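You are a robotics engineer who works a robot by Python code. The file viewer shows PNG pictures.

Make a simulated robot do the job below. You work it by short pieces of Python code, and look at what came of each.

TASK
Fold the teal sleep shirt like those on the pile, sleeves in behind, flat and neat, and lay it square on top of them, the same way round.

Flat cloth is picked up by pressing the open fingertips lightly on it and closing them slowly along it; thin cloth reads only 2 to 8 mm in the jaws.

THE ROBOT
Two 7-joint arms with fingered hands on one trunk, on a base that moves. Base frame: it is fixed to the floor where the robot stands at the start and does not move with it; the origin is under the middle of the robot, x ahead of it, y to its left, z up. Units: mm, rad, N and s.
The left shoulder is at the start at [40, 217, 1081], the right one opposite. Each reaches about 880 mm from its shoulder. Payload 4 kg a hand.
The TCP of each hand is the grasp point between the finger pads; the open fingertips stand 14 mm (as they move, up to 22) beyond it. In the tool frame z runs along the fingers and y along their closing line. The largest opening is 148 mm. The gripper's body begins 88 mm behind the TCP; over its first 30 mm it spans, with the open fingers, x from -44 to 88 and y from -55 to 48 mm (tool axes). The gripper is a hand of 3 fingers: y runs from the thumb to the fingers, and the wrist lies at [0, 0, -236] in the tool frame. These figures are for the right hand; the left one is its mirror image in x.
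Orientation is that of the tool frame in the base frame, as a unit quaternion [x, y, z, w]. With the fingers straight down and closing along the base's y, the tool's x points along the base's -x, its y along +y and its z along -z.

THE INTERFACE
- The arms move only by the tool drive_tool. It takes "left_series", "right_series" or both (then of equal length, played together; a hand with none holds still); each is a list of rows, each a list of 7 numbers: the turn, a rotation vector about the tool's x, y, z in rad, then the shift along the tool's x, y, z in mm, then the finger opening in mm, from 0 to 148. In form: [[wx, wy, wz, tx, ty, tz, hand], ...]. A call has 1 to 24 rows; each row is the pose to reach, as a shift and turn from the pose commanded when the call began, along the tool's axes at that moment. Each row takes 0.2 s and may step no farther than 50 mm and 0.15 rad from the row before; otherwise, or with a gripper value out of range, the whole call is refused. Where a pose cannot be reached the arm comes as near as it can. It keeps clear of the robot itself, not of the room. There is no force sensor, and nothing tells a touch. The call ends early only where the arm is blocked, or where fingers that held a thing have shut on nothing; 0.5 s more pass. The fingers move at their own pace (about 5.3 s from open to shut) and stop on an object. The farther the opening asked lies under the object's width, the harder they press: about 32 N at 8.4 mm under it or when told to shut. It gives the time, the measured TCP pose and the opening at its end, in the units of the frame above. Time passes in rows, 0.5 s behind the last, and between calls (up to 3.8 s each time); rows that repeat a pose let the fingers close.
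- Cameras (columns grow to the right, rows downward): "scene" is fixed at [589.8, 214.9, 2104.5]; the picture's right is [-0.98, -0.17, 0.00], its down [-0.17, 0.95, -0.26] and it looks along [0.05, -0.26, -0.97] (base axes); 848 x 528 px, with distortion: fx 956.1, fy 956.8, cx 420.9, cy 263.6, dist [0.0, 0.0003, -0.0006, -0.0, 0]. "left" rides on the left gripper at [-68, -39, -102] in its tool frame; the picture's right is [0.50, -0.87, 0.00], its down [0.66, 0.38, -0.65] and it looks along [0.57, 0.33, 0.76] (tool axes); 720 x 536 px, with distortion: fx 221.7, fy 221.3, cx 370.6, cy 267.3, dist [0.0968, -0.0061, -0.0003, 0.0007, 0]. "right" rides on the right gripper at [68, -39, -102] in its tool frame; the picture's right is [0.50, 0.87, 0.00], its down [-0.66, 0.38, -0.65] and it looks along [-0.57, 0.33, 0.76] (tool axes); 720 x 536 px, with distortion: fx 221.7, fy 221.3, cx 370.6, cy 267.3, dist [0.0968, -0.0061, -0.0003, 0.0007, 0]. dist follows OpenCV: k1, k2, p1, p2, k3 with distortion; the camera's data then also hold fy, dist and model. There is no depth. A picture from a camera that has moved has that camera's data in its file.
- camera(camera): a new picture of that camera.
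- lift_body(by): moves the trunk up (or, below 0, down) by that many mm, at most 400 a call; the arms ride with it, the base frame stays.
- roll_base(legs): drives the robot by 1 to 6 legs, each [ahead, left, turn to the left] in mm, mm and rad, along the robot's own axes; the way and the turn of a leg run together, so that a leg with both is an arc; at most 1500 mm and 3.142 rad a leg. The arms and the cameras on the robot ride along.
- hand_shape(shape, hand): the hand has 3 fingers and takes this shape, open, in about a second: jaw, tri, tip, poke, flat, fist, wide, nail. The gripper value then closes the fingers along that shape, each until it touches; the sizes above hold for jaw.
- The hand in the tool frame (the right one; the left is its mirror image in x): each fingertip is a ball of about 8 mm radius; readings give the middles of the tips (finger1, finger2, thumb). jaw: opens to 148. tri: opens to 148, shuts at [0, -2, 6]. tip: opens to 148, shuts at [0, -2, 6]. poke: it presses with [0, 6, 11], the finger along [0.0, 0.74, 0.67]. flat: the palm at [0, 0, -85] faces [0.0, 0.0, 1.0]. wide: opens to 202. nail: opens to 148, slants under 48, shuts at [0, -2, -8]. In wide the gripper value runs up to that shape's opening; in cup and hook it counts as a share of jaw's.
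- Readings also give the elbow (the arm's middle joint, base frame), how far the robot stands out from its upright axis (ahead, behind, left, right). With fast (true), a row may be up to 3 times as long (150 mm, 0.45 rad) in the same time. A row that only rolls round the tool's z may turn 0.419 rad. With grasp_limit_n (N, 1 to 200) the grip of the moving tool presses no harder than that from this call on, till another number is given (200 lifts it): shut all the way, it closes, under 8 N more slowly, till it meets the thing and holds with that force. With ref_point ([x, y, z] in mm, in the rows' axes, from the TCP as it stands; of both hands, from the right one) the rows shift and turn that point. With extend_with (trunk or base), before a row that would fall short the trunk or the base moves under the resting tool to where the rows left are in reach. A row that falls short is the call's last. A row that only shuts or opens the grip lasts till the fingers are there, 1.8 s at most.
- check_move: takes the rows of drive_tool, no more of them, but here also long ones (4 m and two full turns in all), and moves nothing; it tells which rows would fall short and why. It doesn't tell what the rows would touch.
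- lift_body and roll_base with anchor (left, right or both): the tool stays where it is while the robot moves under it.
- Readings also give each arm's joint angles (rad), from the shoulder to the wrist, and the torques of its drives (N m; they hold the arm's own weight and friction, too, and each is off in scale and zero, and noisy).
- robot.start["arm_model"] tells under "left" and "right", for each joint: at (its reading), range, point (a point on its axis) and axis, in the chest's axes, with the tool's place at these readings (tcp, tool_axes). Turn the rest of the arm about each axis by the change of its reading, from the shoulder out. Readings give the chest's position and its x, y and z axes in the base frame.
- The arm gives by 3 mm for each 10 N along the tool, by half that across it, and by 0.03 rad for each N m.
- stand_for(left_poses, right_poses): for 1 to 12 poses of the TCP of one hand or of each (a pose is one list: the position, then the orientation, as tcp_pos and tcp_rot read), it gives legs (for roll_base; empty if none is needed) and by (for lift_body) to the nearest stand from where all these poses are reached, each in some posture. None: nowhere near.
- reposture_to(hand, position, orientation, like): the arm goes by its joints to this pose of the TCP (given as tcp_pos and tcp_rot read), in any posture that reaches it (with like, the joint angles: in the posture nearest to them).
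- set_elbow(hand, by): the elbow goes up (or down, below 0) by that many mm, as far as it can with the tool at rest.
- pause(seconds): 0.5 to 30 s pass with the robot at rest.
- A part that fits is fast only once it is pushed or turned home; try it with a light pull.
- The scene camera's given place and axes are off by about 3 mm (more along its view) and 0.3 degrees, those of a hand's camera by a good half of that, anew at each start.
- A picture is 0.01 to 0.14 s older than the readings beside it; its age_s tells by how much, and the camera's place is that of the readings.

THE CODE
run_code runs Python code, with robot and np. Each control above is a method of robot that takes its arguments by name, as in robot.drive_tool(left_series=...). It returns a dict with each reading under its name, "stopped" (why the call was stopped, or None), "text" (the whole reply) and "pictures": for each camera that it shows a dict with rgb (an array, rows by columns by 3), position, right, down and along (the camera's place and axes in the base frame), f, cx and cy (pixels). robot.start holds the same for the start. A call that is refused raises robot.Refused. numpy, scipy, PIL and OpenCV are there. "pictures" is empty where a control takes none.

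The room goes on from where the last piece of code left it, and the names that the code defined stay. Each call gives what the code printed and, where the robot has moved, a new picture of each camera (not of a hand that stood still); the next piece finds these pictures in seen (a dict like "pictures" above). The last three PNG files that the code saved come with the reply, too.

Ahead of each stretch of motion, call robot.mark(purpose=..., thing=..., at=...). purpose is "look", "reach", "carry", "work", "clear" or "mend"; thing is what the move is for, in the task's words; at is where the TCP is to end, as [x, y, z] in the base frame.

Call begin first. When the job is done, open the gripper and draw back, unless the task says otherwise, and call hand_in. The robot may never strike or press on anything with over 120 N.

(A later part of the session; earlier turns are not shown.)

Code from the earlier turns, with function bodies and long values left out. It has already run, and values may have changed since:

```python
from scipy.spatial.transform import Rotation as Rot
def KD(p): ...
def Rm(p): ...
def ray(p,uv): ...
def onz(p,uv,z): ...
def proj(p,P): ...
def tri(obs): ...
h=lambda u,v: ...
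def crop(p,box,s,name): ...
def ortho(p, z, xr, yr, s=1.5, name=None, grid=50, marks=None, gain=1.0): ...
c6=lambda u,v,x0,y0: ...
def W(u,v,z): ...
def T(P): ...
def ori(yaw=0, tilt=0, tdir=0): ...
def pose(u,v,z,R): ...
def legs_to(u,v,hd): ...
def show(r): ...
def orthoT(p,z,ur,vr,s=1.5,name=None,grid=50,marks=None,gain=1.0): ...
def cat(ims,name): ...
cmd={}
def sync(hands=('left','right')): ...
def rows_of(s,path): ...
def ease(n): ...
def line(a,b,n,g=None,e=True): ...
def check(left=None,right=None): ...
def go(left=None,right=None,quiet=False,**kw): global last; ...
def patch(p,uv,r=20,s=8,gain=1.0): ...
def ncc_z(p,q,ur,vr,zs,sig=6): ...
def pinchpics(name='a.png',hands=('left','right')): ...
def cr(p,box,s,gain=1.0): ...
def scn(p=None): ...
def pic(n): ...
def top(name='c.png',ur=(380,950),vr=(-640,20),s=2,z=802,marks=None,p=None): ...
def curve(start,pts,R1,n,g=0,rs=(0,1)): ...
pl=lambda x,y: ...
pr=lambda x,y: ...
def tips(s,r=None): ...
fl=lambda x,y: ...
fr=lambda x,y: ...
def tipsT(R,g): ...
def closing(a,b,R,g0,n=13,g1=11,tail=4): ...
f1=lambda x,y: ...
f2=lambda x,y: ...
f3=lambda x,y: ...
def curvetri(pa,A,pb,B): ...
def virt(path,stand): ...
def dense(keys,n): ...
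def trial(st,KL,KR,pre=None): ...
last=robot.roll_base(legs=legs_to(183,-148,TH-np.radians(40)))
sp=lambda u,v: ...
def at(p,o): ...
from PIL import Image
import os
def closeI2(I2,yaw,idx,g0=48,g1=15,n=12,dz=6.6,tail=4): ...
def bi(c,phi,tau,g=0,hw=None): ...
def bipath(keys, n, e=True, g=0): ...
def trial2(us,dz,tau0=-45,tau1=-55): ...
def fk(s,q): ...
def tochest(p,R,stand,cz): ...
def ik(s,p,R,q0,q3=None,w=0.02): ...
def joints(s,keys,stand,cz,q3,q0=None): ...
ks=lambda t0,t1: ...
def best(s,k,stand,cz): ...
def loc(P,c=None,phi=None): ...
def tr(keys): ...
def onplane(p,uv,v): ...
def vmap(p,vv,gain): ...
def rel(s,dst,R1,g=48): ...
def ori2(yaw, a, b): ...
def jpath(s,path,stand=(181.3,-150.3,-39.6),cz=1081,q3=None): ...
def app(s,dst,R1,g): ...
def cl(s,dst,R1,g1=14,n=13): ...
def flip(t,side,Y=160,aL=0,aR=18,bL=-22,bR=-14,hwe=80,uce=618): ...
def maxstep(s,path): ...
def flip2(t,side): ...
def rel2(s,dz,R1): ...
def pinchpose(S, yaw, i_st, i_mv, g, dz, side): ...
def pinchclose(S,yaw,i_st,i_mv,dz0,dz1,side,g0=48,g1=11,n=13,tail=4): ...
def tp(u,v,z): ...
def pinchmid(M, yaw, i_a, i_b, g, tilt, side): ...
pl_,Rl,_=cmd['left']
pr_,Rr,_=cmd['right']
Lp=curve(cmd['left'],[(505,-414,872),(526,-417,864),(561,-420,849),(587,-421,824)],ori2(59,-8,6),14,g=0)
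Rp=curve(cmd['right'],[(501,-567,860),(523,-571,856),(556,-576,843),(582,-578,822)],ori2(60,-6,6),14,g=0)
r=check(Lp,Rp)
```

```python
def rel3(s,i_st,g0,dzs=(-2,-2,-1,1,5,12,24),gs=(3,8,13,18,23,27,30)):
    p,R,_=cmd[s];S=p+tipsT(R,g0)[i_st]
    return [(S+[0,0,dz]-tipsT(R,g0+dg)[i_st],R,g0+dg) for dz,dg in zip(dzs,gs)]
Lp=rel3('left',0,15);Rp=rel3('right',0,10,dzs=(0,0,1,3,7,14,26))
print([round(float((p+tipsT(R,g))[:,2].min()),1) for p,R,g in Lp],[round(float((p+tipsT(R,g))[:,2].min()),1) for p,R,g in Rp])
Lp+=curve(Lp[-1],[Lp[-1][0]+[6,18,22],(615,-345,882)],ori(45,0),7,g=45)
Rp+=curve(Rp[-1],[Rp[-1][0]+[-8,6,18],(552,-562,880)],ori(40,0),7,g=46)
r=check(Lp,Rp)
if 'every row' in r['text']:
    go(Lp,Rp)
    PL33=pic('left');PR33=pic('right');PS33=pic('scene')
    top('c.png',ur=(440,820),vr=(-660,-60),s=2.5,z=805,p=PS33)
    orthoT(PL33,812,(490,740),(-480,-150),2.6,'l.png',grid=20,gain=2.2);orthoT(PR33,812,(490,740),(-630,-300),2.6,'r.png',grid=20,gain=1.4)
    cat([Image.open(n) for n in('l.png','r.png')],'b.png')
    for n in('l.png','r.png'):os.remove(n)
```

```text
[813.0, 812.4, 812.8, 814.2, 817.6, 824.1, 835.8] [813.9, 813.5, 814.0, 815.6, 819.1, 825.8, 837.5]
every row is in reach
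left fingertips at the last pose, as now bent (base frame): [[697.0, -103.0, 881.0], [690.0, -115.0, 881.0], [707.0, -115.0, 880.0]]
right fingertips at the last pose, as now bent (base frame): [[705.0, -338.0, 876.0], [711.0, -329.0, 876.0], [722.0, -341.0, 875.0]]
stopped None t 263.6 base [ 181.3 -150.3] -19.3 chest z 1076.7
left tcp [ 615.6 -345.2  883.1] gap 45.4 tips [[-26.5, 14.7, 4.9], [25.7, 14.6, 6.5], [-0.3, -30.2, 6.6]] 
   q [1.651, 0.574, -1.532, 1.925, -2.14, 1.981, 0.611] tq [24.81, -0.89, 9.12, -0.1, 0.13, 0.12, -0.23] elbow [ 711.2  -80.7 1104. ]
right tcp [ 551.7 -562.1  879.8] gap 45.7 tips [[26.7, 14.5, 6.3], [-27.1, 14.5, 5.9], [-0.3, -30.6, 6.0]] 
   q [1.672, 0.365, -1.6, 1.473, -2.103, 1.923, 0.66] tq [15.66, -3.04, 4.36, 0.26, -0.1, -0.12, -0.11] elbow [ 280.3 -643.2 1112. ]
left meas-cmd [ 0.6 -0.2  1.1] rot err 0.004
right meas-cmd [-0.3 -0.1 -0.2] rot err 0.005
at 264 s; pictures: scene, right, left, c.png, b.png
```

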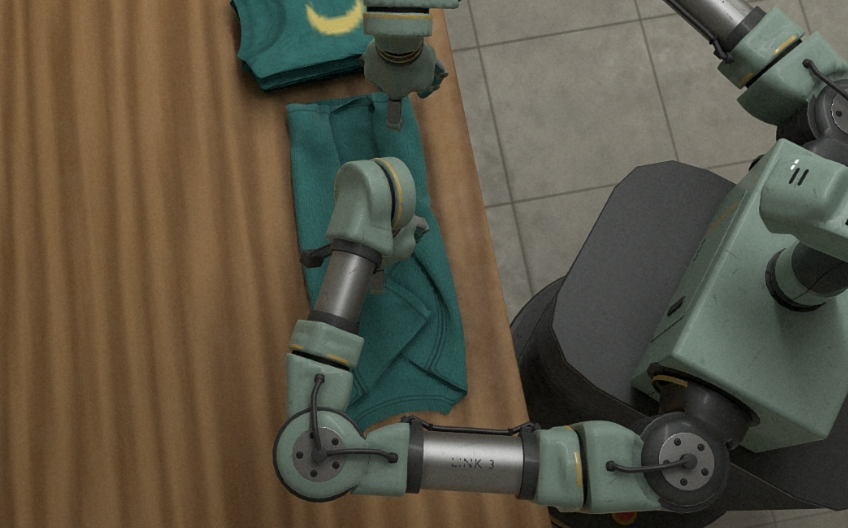

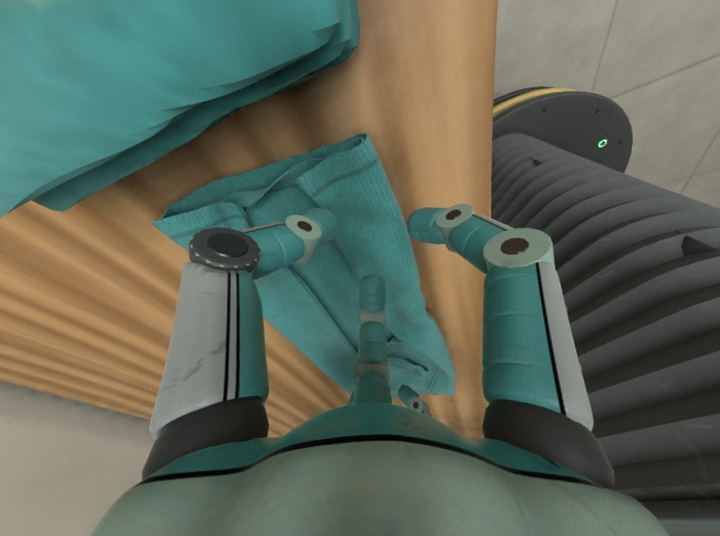

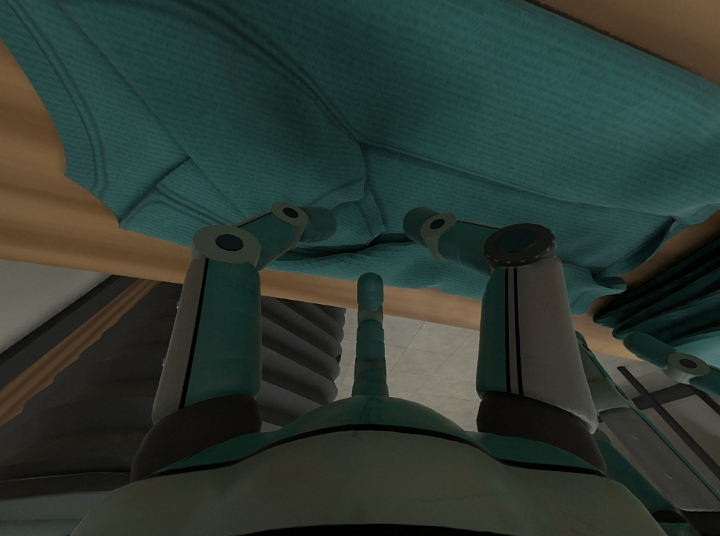

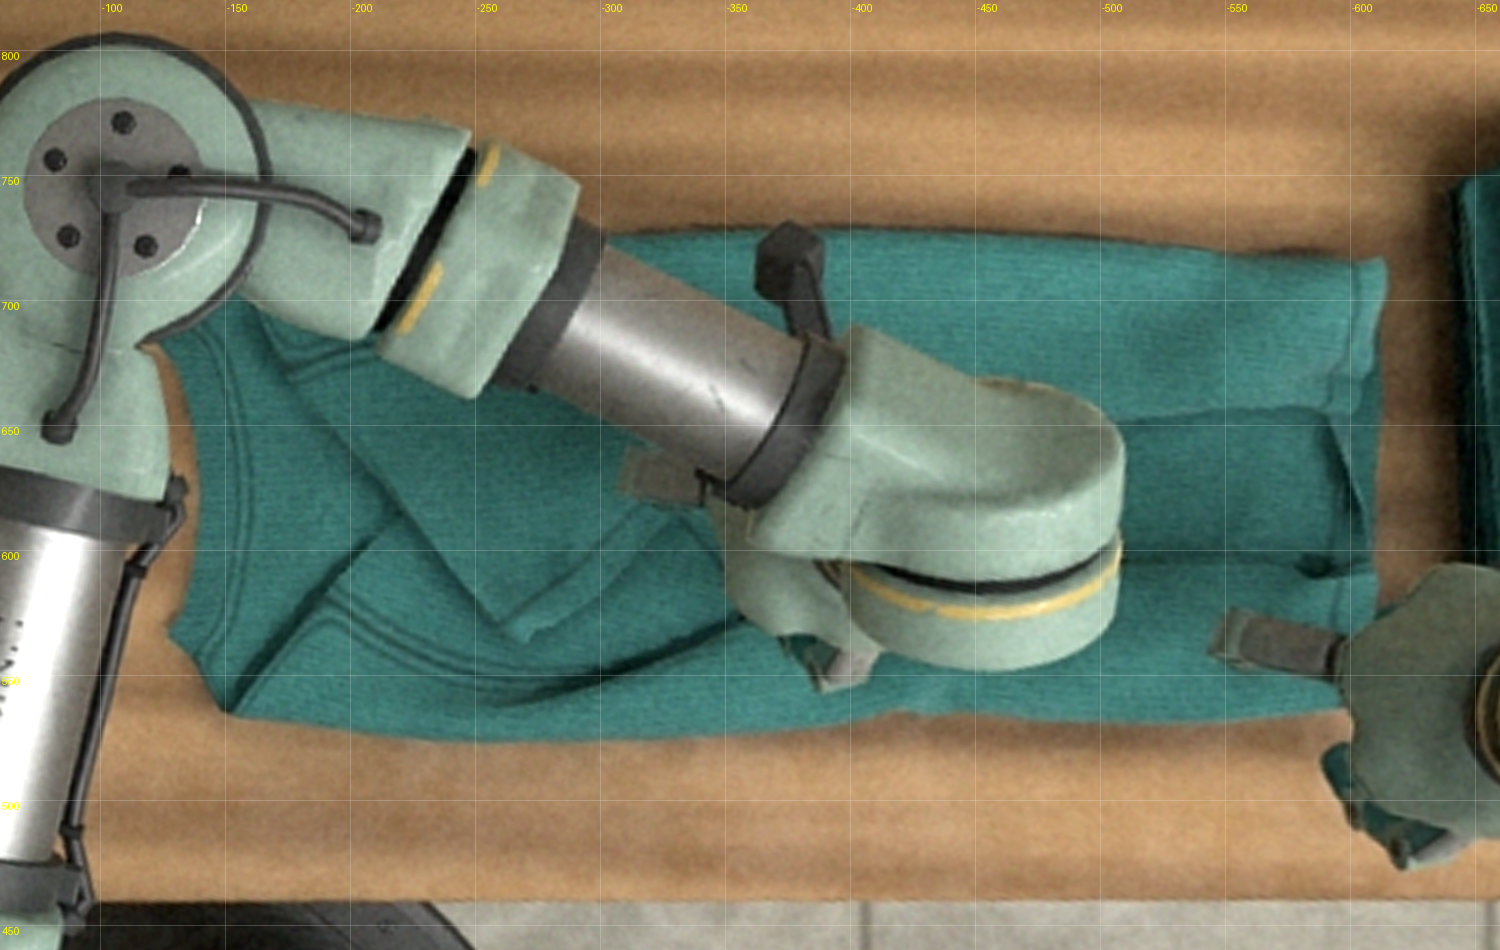

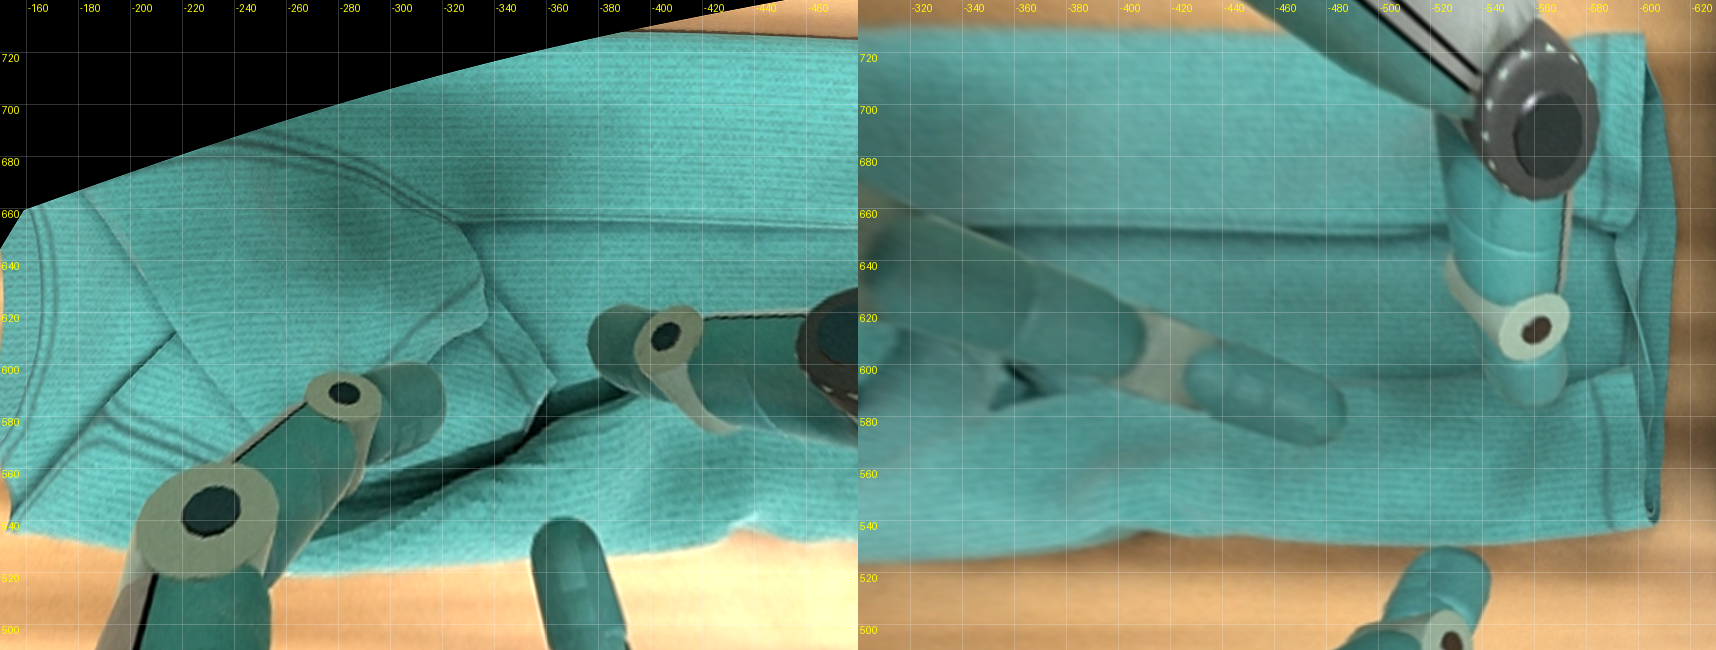

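```python
Rd=ori(50,20,20);o=tipsT(Rd,45);k=int(np.argmin(o[:,2]));print(o.round(1),k)
def td(*q):return (np.array(q,float)-o[k],Rd,45)
Lp=line(cmd['left'],td(581,-341,826),6,g=45)+[td(581,-341,818),td(581.5,-341,813.6),td(586,-338,813.2),td(593,-334,813.2),td(600,-330,813.2),td(606,-326,813.2),td(608,-325,816),td(608,-325,828),td(610,-328,850)]
r=check(Lp)
if 'every row' in r['text']:
    robot.mark(purpose='mend',thing='teal sleep shirt, near sleeve',at=list(map(float,W(*Lp[-1][0]))))
    go(Lp)
    PL34=pic('left');PR34=pic('right');PS34=pic('scene')
    top('c.png',ur=(440,820),vr=(-660,-60),s=2.5,z=805,p=PS34)
    orthoT(PL34,812,(490,740),(-480,-150),3.6,'b.png',grid=20,gain=2.2)
```

```text
[[-25.   -9.1 -16.1]
 [  6.4  30.4  -0.4]
 [ 24.4 -19.2  -0.4]] 0
every row is in reach
left fingertips at the last pose, as now bent (base frame): [[702.0, -49.0, 868.0], [687.0, -96.0, 851.0], [736.0, -88.0, 867.0]]
stopped None t 267.1 base [ 181.3 -150.3] -19.3 chest z 1076.8
left tcp [ 634.8 -318.7  866.8] gap 45.5 tips [[-26.5, 14.7, 4.9], [25.7, 14.6, 6.5], [-0.3, -30.2, 6.6]] 
   q [1.752, 0.494, -1.754, 2.058, -2.381, 2.101, 0.822] tq [24.18, -1.06, 9.1, -0.81, 0.05, 0.24, -0.28] elbow [ 701.8 -106.1 1133. ]
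right tcp [ 551.7 -561.6  880.4] gap 45.7 tips [[26.7, 14.5, 6.3], [-27.1, 14.5, 5.9], [-0.3, -30.6, 6.0]] 
   q [1.672, 0.365, -1.6, 1.471, -2.101, 1.923, 0.66] tq [15.23, -3.2, 4.26, 0.21, -0.17, -0.18, -0.13] elbow [ 280.3 -643.2 1112. ]
left meas-cmd [-0.2  0.2  0.7] rot err 0.009
right meas-cmd [-0.3  0.4  0.4] rot err 0.006
at 267 s; pictures: scene, left, c.png, b.png
```

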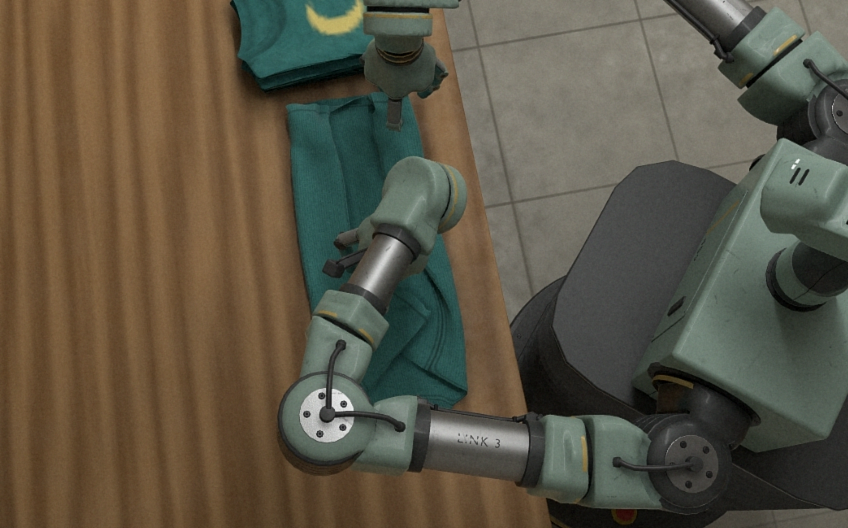

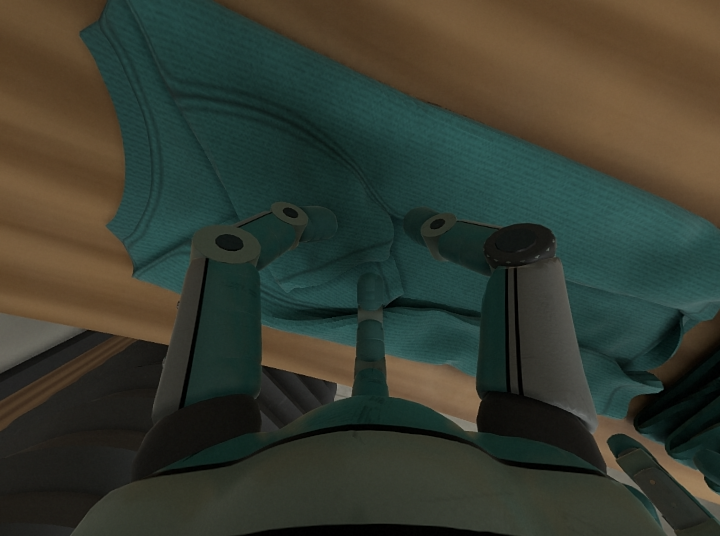

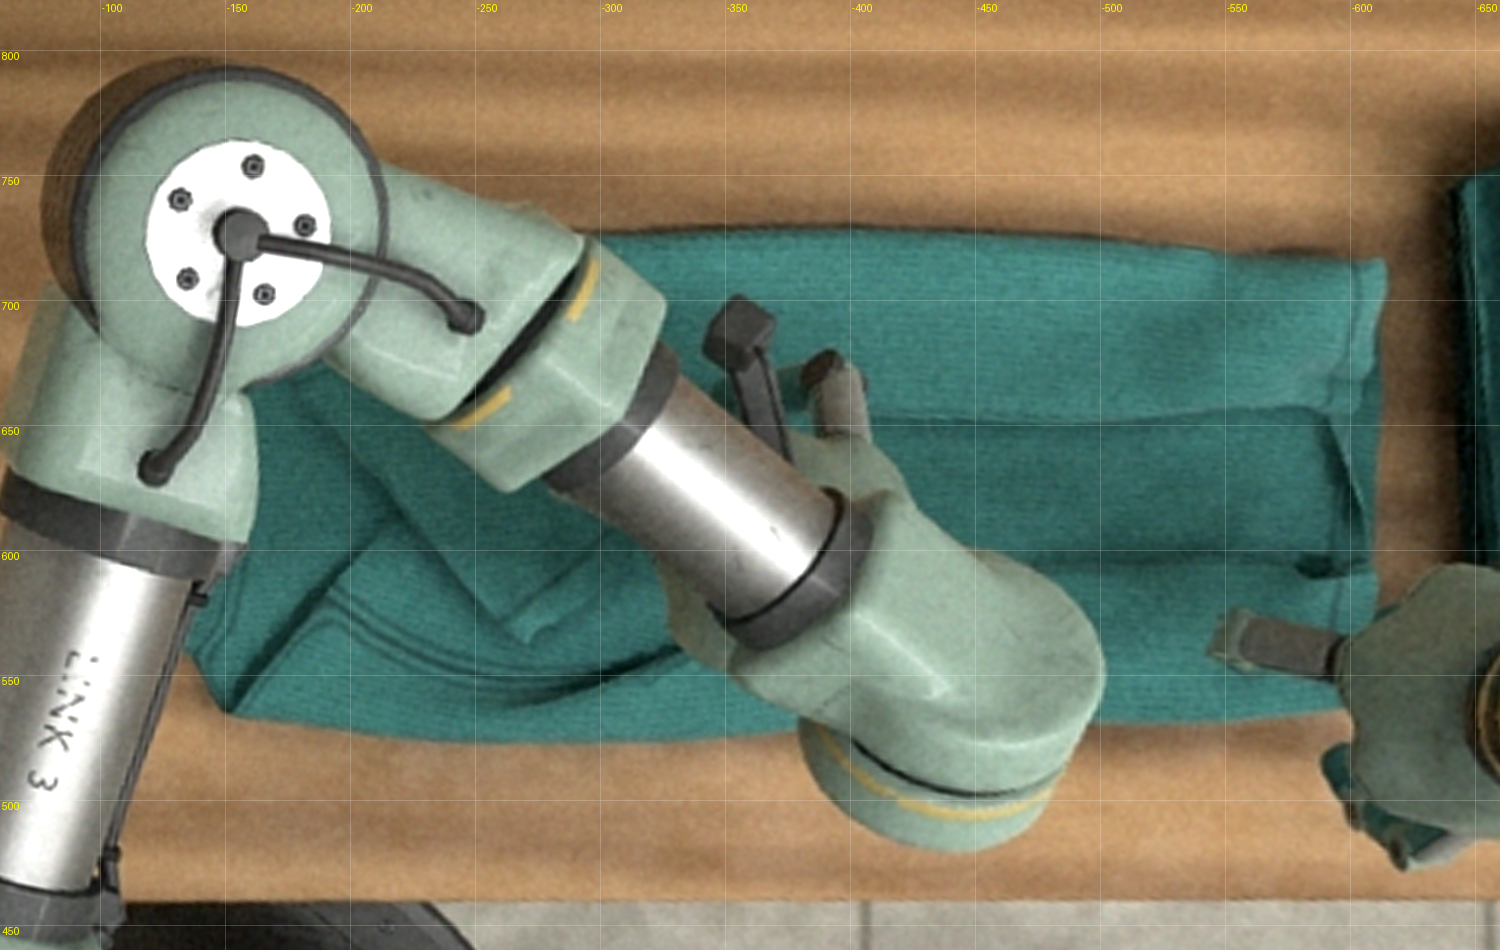

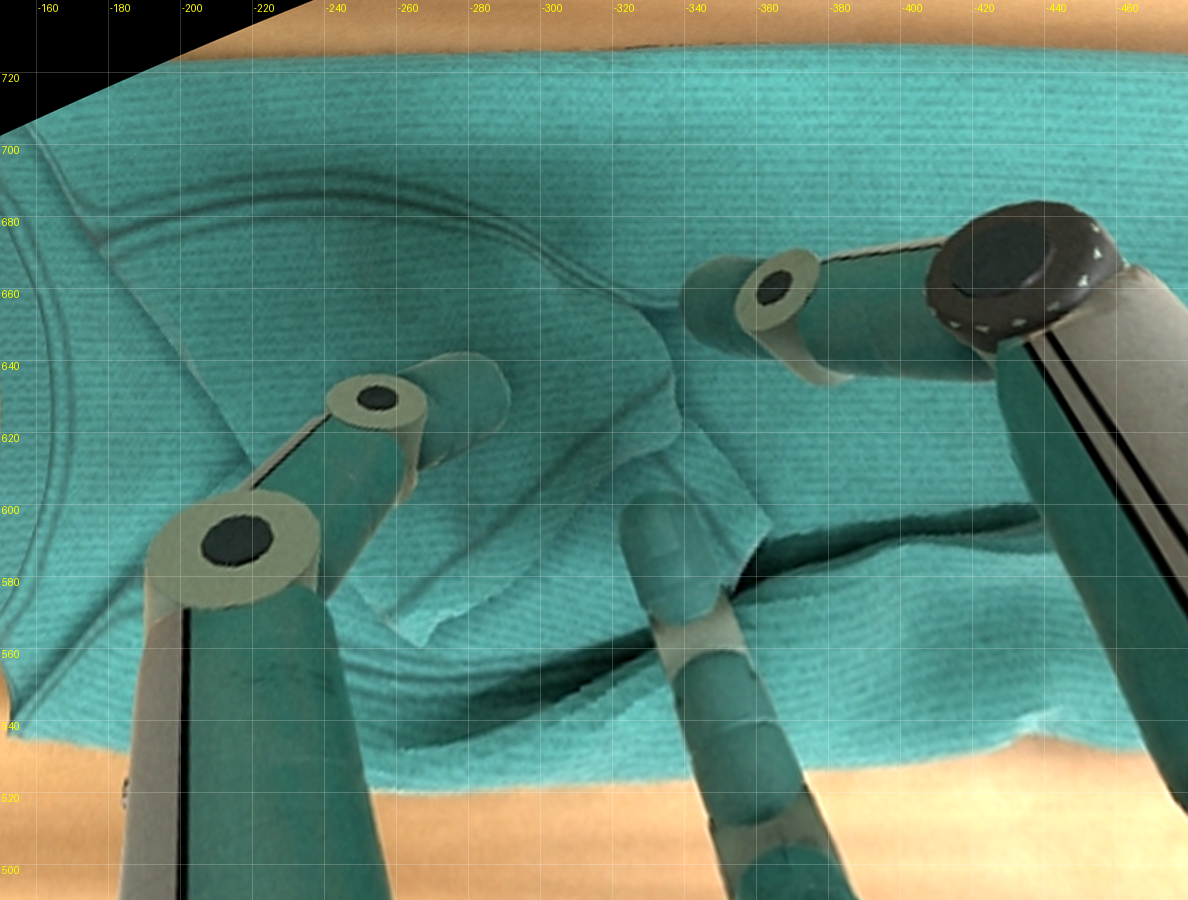

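```python
ps=pic('scene');pl=pic('left');pr=pic('right')
Image.fromarray(ps['rgb']).resize((1696,1056),Image.BICUBIC).save('a.png')
cat([cr(pl,(0,0,720,536),1.3),cr(pr,(0,0,720,536),1.3)],'b.png')
top('c.png',ur=(430,860),vr=(-860,-60),s=2,p=ps)
print({k:v for k,v in last.items() if k not in('text','pictures')})
```

```text
{'stopped': None, 't': 267.1, 'left_tcp_pos': [706.0, -78.7, 866.8], 'left_tcp_rot': [-0.567, 0.806, 0.012, 0.17], 'left_finger_gap': 45.5, 'left_shape': 'jaw', 'left_fingertips': [[-26.5, 14.7, 4.9], [25.7, 14.6, 6.5], [-0.3, -30.2, 6.6]], 'left_joint angles': [1.752, 0.494, -1.754, 2.058, -2.381, 2.101, 0.822], 'left_joint torques': [24.18, -1.06, 9.1, -0.81, 0.05, 0.24, -0.28], 'left_elbow': [695.0, 144.0, 1133.0], 'right_tcp_pos': [712.3, -335.3, 880.4], 'right_tcp_rot': [-0.504, 0.864, 0.001, 0.002], 'right_finger_gap': 45.7, 'right_shape': 'jaw', 'right_fingertips': [[26.7, 14.5, 6.3], [-27.1, 14.5, 5.9], [-0.3, -30.6, 6.0]], 'right_joint angles': [1.672, 0.365, -1.6, 1.471, -2.101, 1.923, 0.66], 'right_joint torques': [15.23, -3.2, 4.26, 0.21, -0.17, -0.18, -0.13], 'right_elbow': [486.0, -506.0, 1112.0], "left joints allow a turn about the tool's z of": [4.189, -2.443], 'trunk travel left (down, up)': [-250.0, 255.0], 'robot x, y, heading': [222.2, -78.1, -0.337], 'stands out': [620.0, 280.0, 430.0, 380.0], 'chest position': [229.2, -77.0, 1076.8], 'chest axes': [[0.9427, -0.3337, -0.0049], [0.3337, 0.9427, -0.0001], [0.0046, -0.0016, 1.0]]}
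at 267 s; pictures: a.png, b.png, c.png
```

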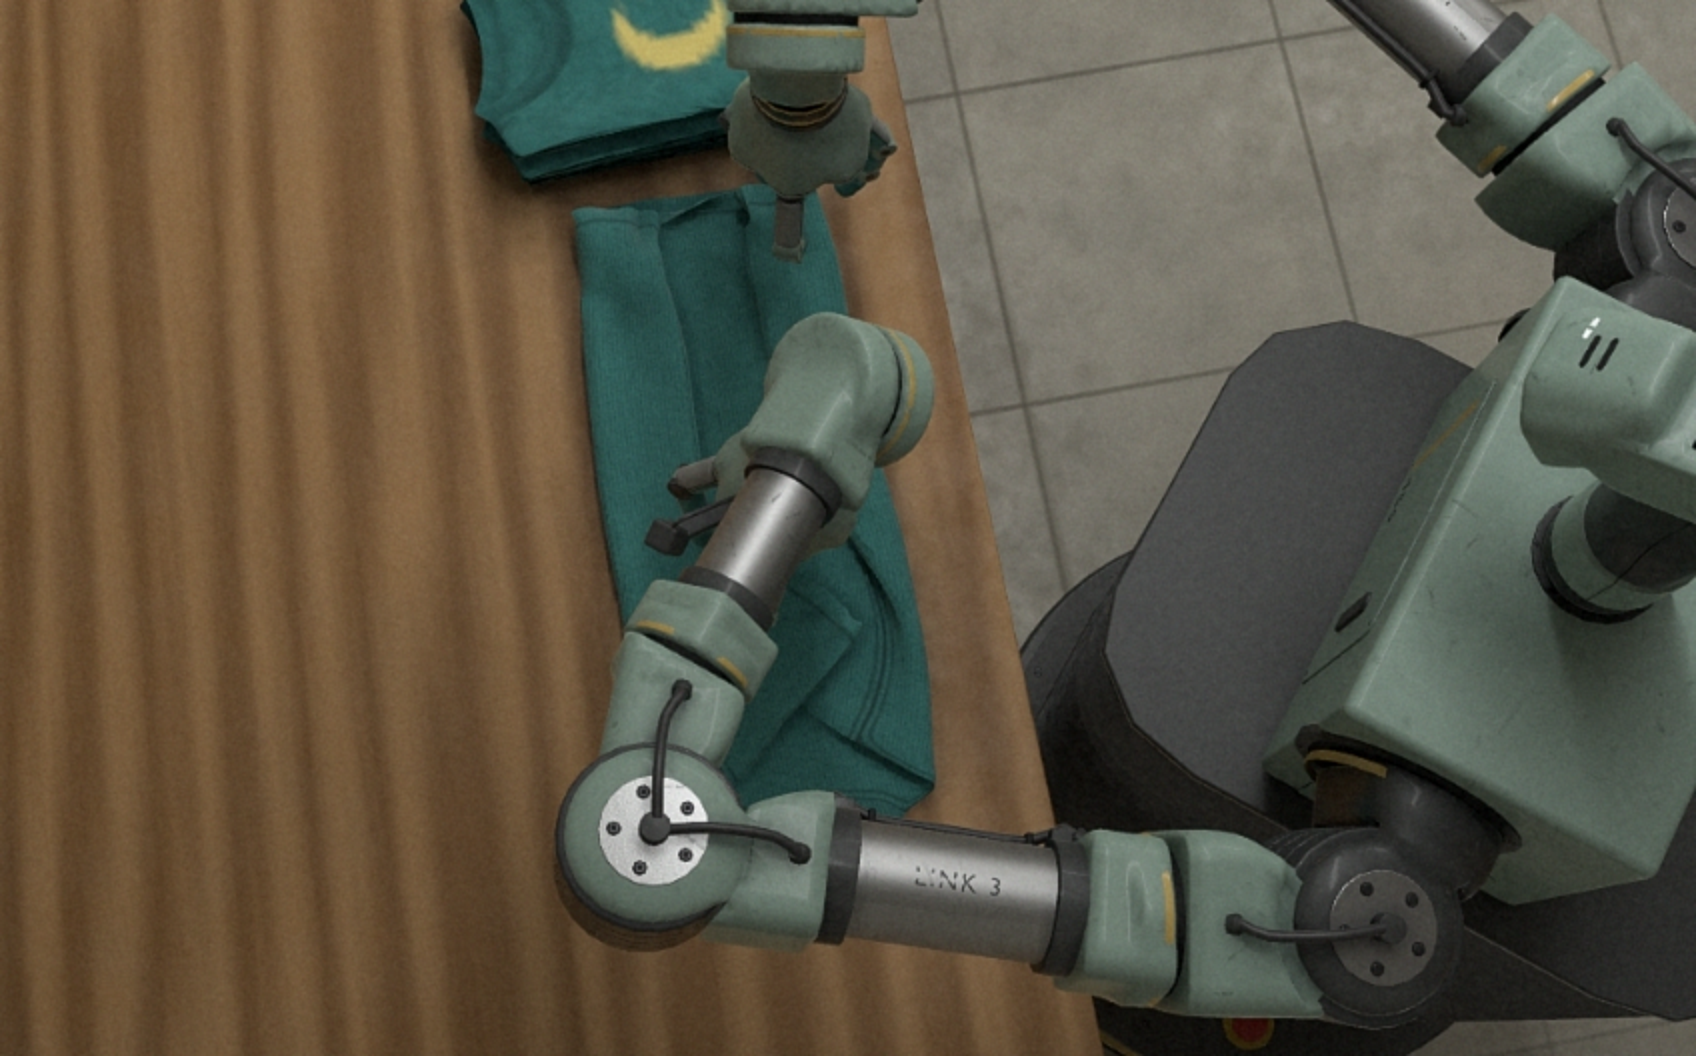

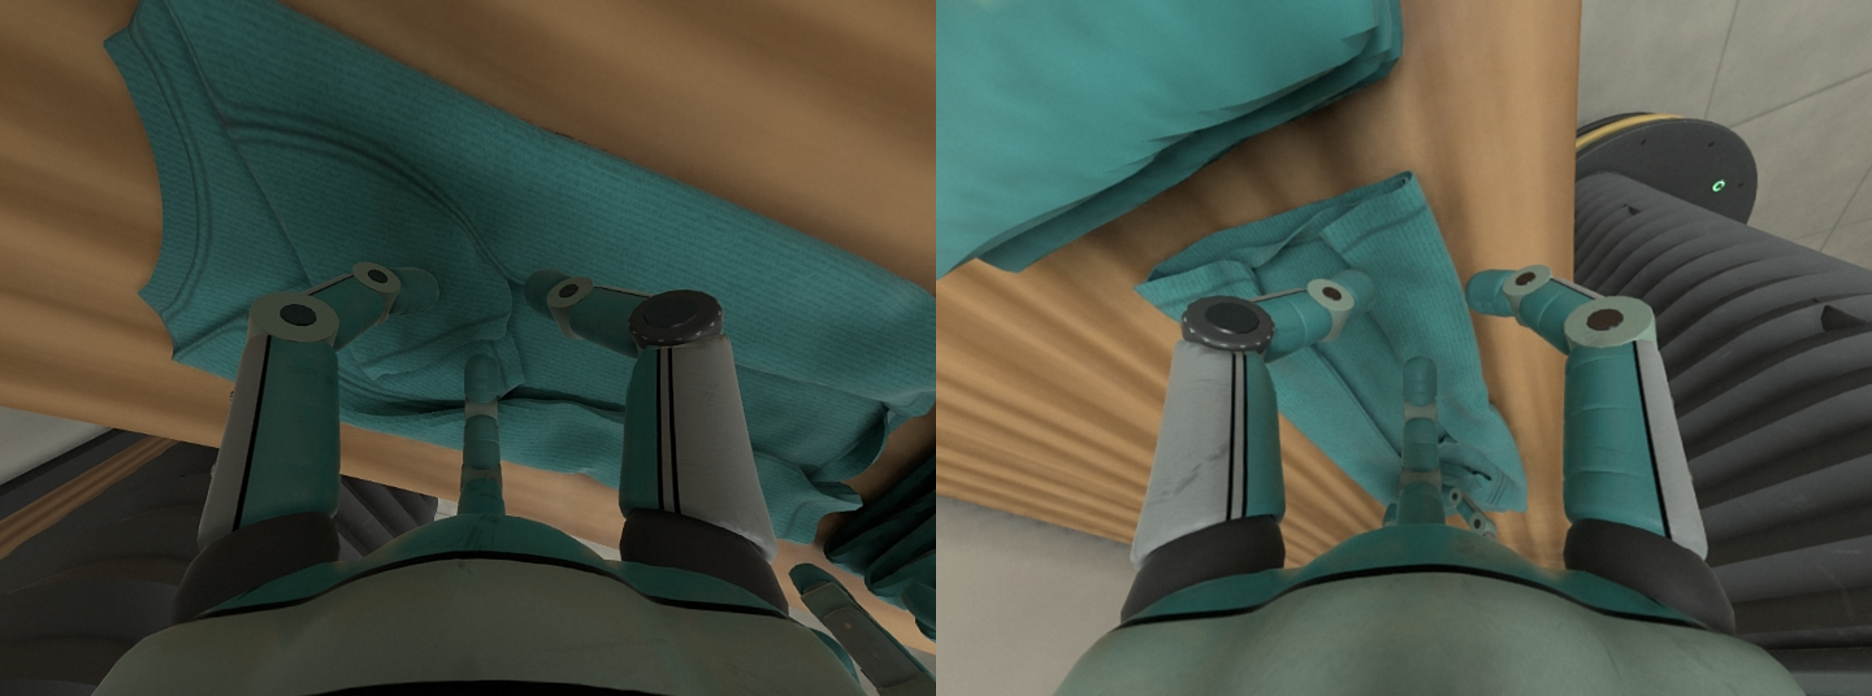

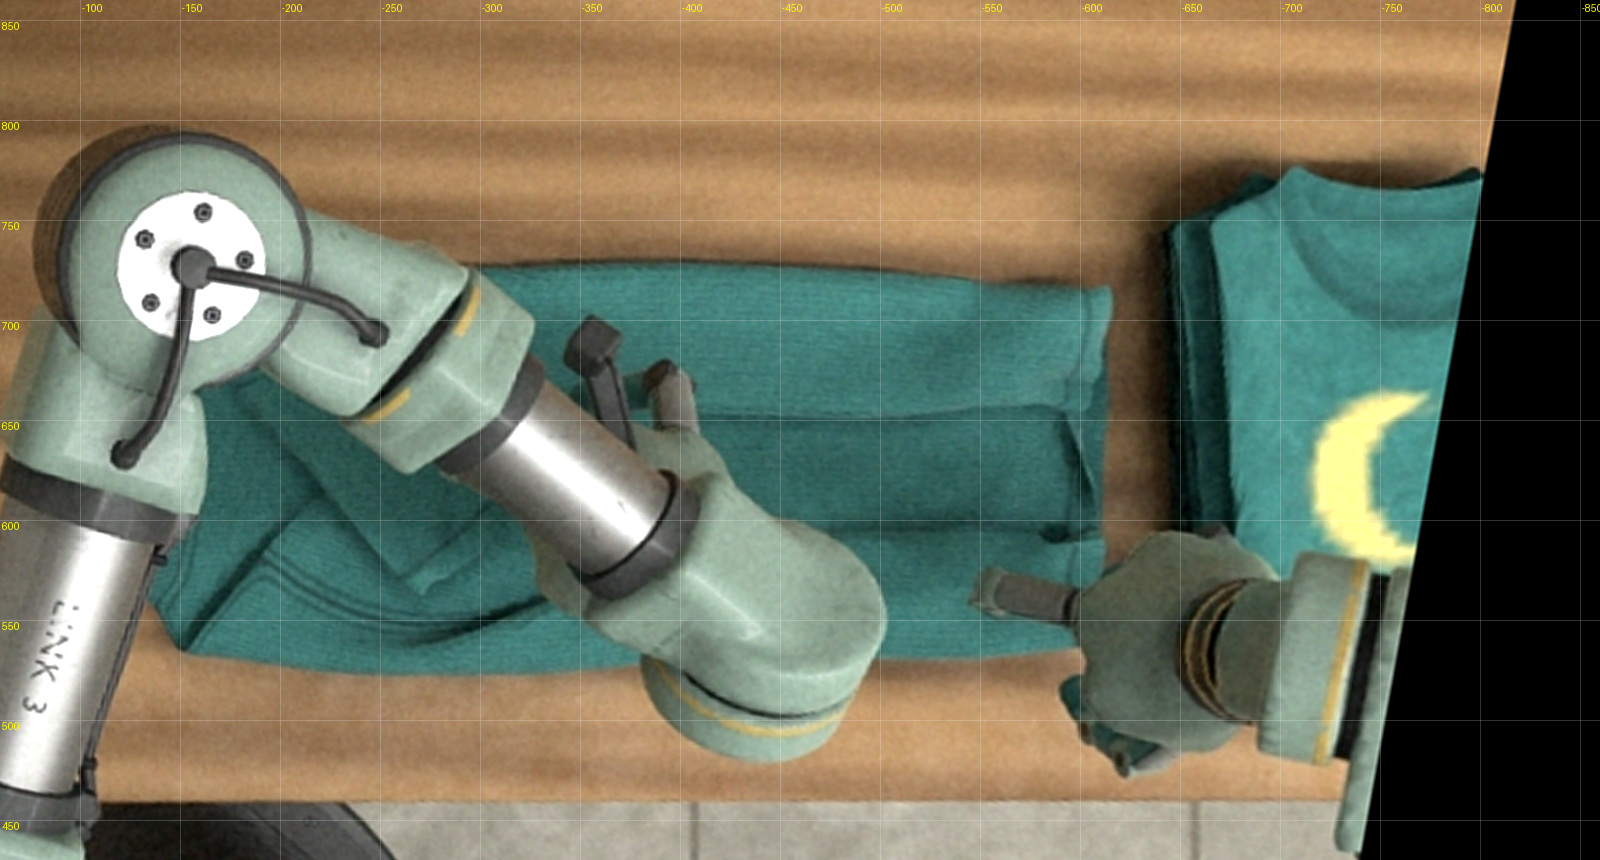

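```python
Rr=Rot.from_quat(last['right_tcp_rot']);tc=np.array(last['right_tcp_pos'])
def tool_ray(p,uv):
    o,d=ray(p,uv);return Rr.inv().apply(o-tc),Rr.inv().apply(d)
def rz(uv,az,off):
    o,d=tool_ray(pr,uv);e=np.array([np.cos(az),np.sin(az),0]);n=np.array([-e[1],e[0],0])
    if o@n<0:n=-n
    t=(off-o@n)/(d@n);P=o+t*d;return round(P@e,1),round(P[2],1)
f=lambda x,y:((x-936)/1.3,y/1.3)
for nm,uv in [('distal joint',f(1533,277)),('mid joint',f(1605,320)),('tip',f(1488,292))]:
    print(nm,[rz(uv,np.radians(30),o) for o in(0,8,11)])
for nm,uv in [('distal joint',f(1331,294)),('mid joint',f(1232,315)),('tip',f(1355,290))]:
    print(nm,[rz(uv,np.radians(-90),o) for o in(0,8,11)])
pp=[pic('right')['rgb'].astype(float) for i in range(4)];PRa=dict(pr);PRa['rgb']=np.mean(pp,0)
cr(PRa,(120,0,500,300),4,1.5).save('a.png')
orthoT(PRa,803,(500,760),(-700,-520),4,'b.png',grid=20,gain=1.5)
pp=[pic('scene')['rgb'].astype(float) for i in range(4)];PSa=dict(ps);PSa['rgb']=np.mean(pp,0)
top('c.png',ur=(500,790),vr=(-720,-500),s=4,p=PSa)
print(T(pr['position']),T(scn(ps)['position']))
```

```text
distal joint [(np.float64(51.1), np.float64(-0.2)), (np.float64(49.8), np.float64(-12.2)), (np.float64(49.3), np.float64(-16.7))]
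mid joint [(np.float64(60.3), np.float64(-34.9)), (np.float64(57.9), np.float64(-42.8)), (np.float64(57.0), np.float64(-45.8))]
tip [(np.float64(34.1), np.float64(3.8)), (np.float64(34.8), np.float64(-8.7)), (np.float64(35.0), np.float64(-13.4))]
distal joint [(np.float64(39.0), np.float64(-2.0)), (np.float64(39.0), np.float64(-13.7)), (np.float64(39.0), np.float64(-18.1))]
mid joint [(np.float64(60.4), np.float64(-32.3)), (np.float64(57.9), np.float64(-40.5)), (np.float64(57.0), np.float64(-43.6))]
tip [(np.float64(30.8), np.float64(8.5)), (np.float64(31.8), np.float64(-4.5)), (np.float64(32.1), np.float64(-9.4))]
[ 524.3 -635.9  982.5] [ 626.2    4.4 2104.5]
at 267 s; pictures: a.png, b.png, c.png
```

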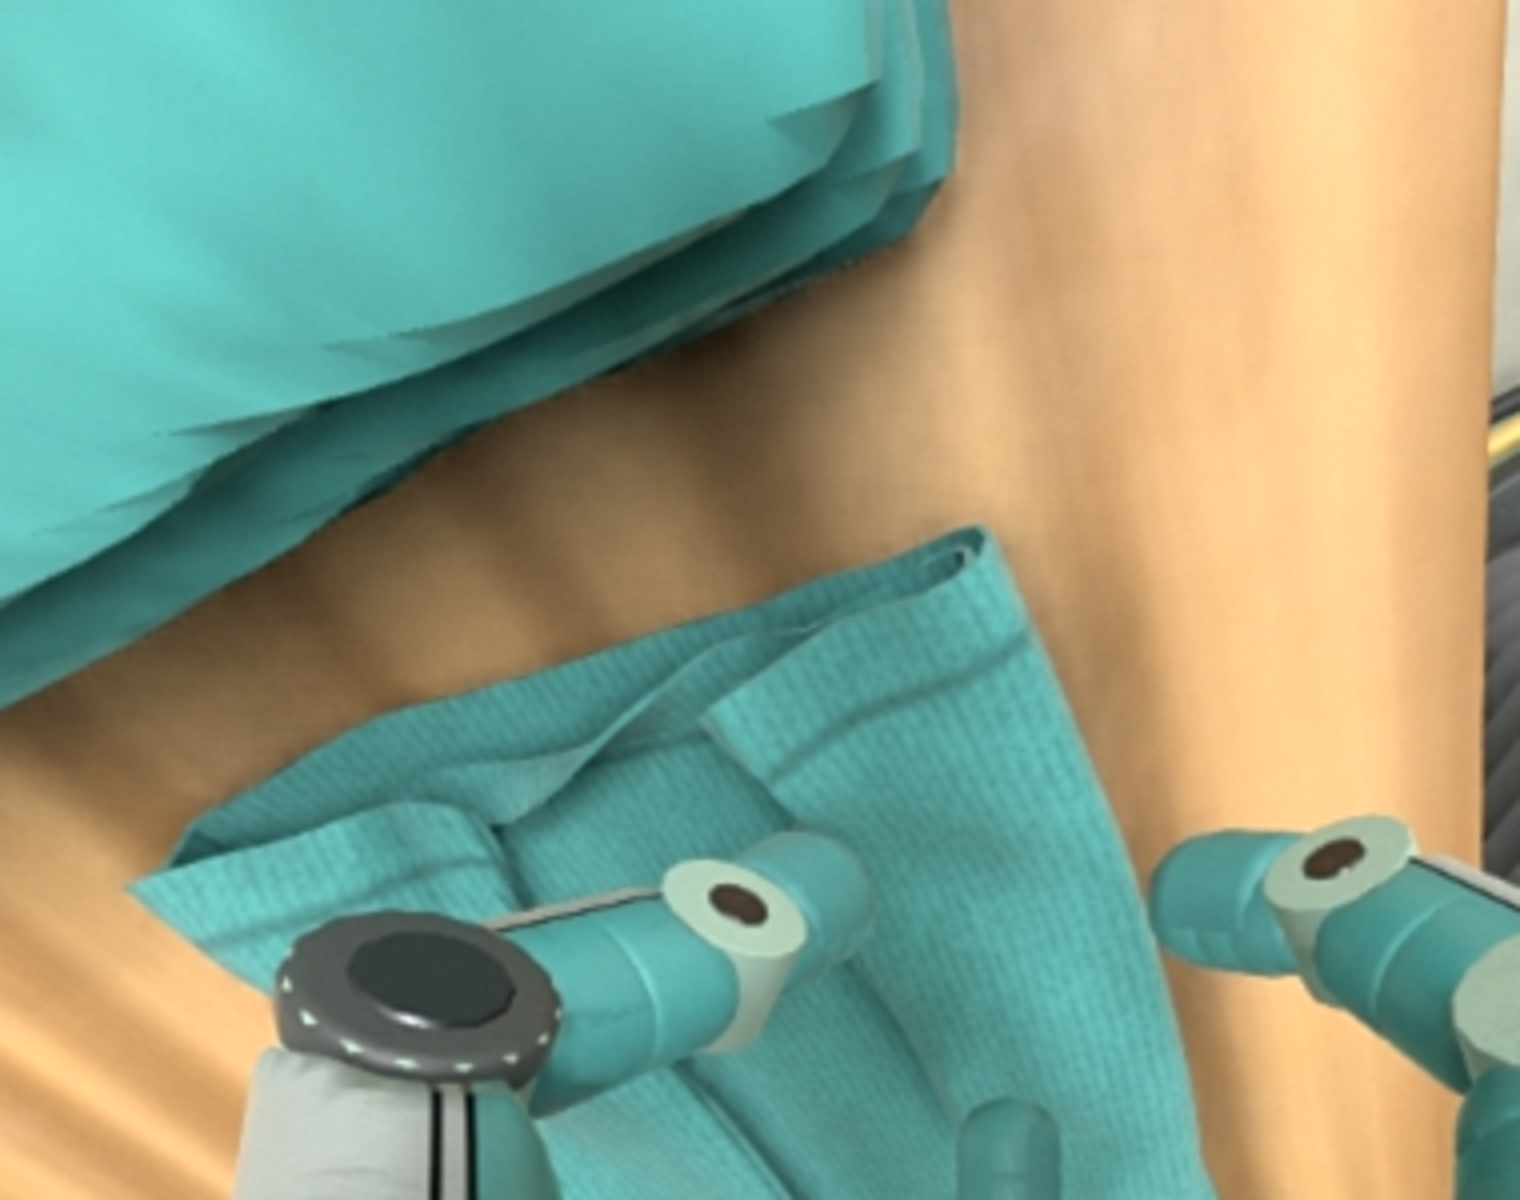

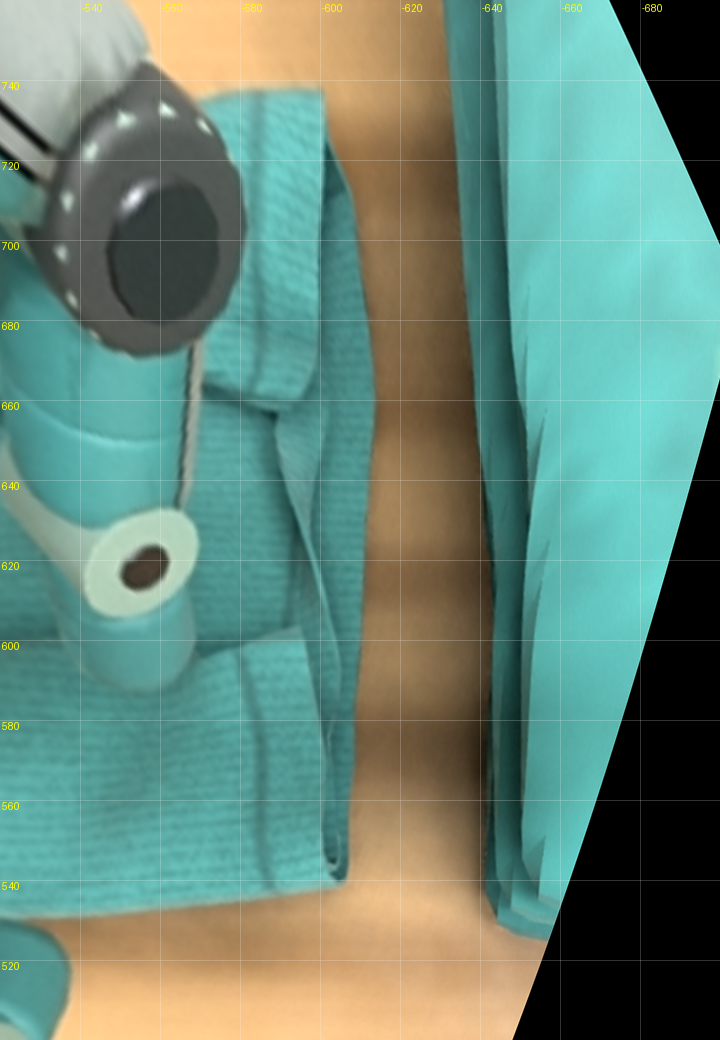

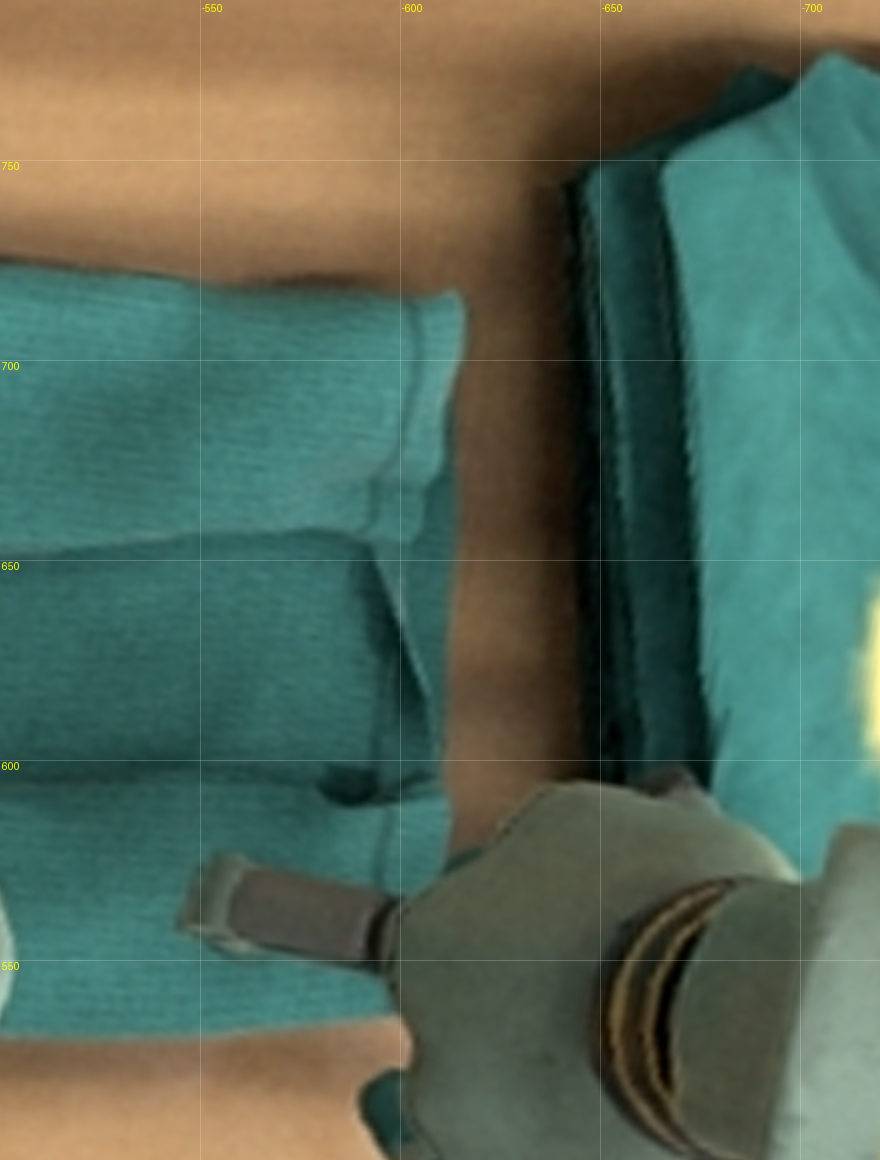

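```python
pp=[pic('left')['rgb'].astype(float) for i in range(4)];PLa=dict(pl);PLa['rgb']=np.mean(pp,0)
orthoT(PLa,804,(500,760),(-330,-90),4,'b.png',grid=20,gain=2.2)
print(T(pl['position']))
Rg=ori(0,6,270);o=tipsT(Rg,108);print(o.round(1))
mid=(o[0]+o[1])/2
def dg(u,v,z):return (np.array([u,v,z],float)-mid,Rg,108)
Lp=curve(cmd['left'],[(632,-245,872),dg(627,-153,836)[0]],Rg,12,g=0)
Lp=[(p,R,45+(108-45)*(i+1)/12) for i,(p,R,g) in enumerate(Lp)]
Lp+=[dg(627,-151,822),dg(627,-151,812),dg(627,-151,809)]+line(dg(627,-151,809),dg(627,-109,809),7,g=108)
print(maxstep('left',Lp));r=check(Lp)
```

```text
[ 672.  -304.5  989. ]
[[-53.7  30.2  -9.2]
 [ 53.7  30.2  -9.2]
 [ -0.  -62.3   0.5]]
(np.float64(15.1), 0.103)
every row is in reach
left fingertips at the last pose, as now bent (base frame): [[656.0, 109.0, 812.0], [608.0, 91.0, 811.0], [648.0, 58.0, 816.0]]
at 267 s; pictures: scene, b.png
```

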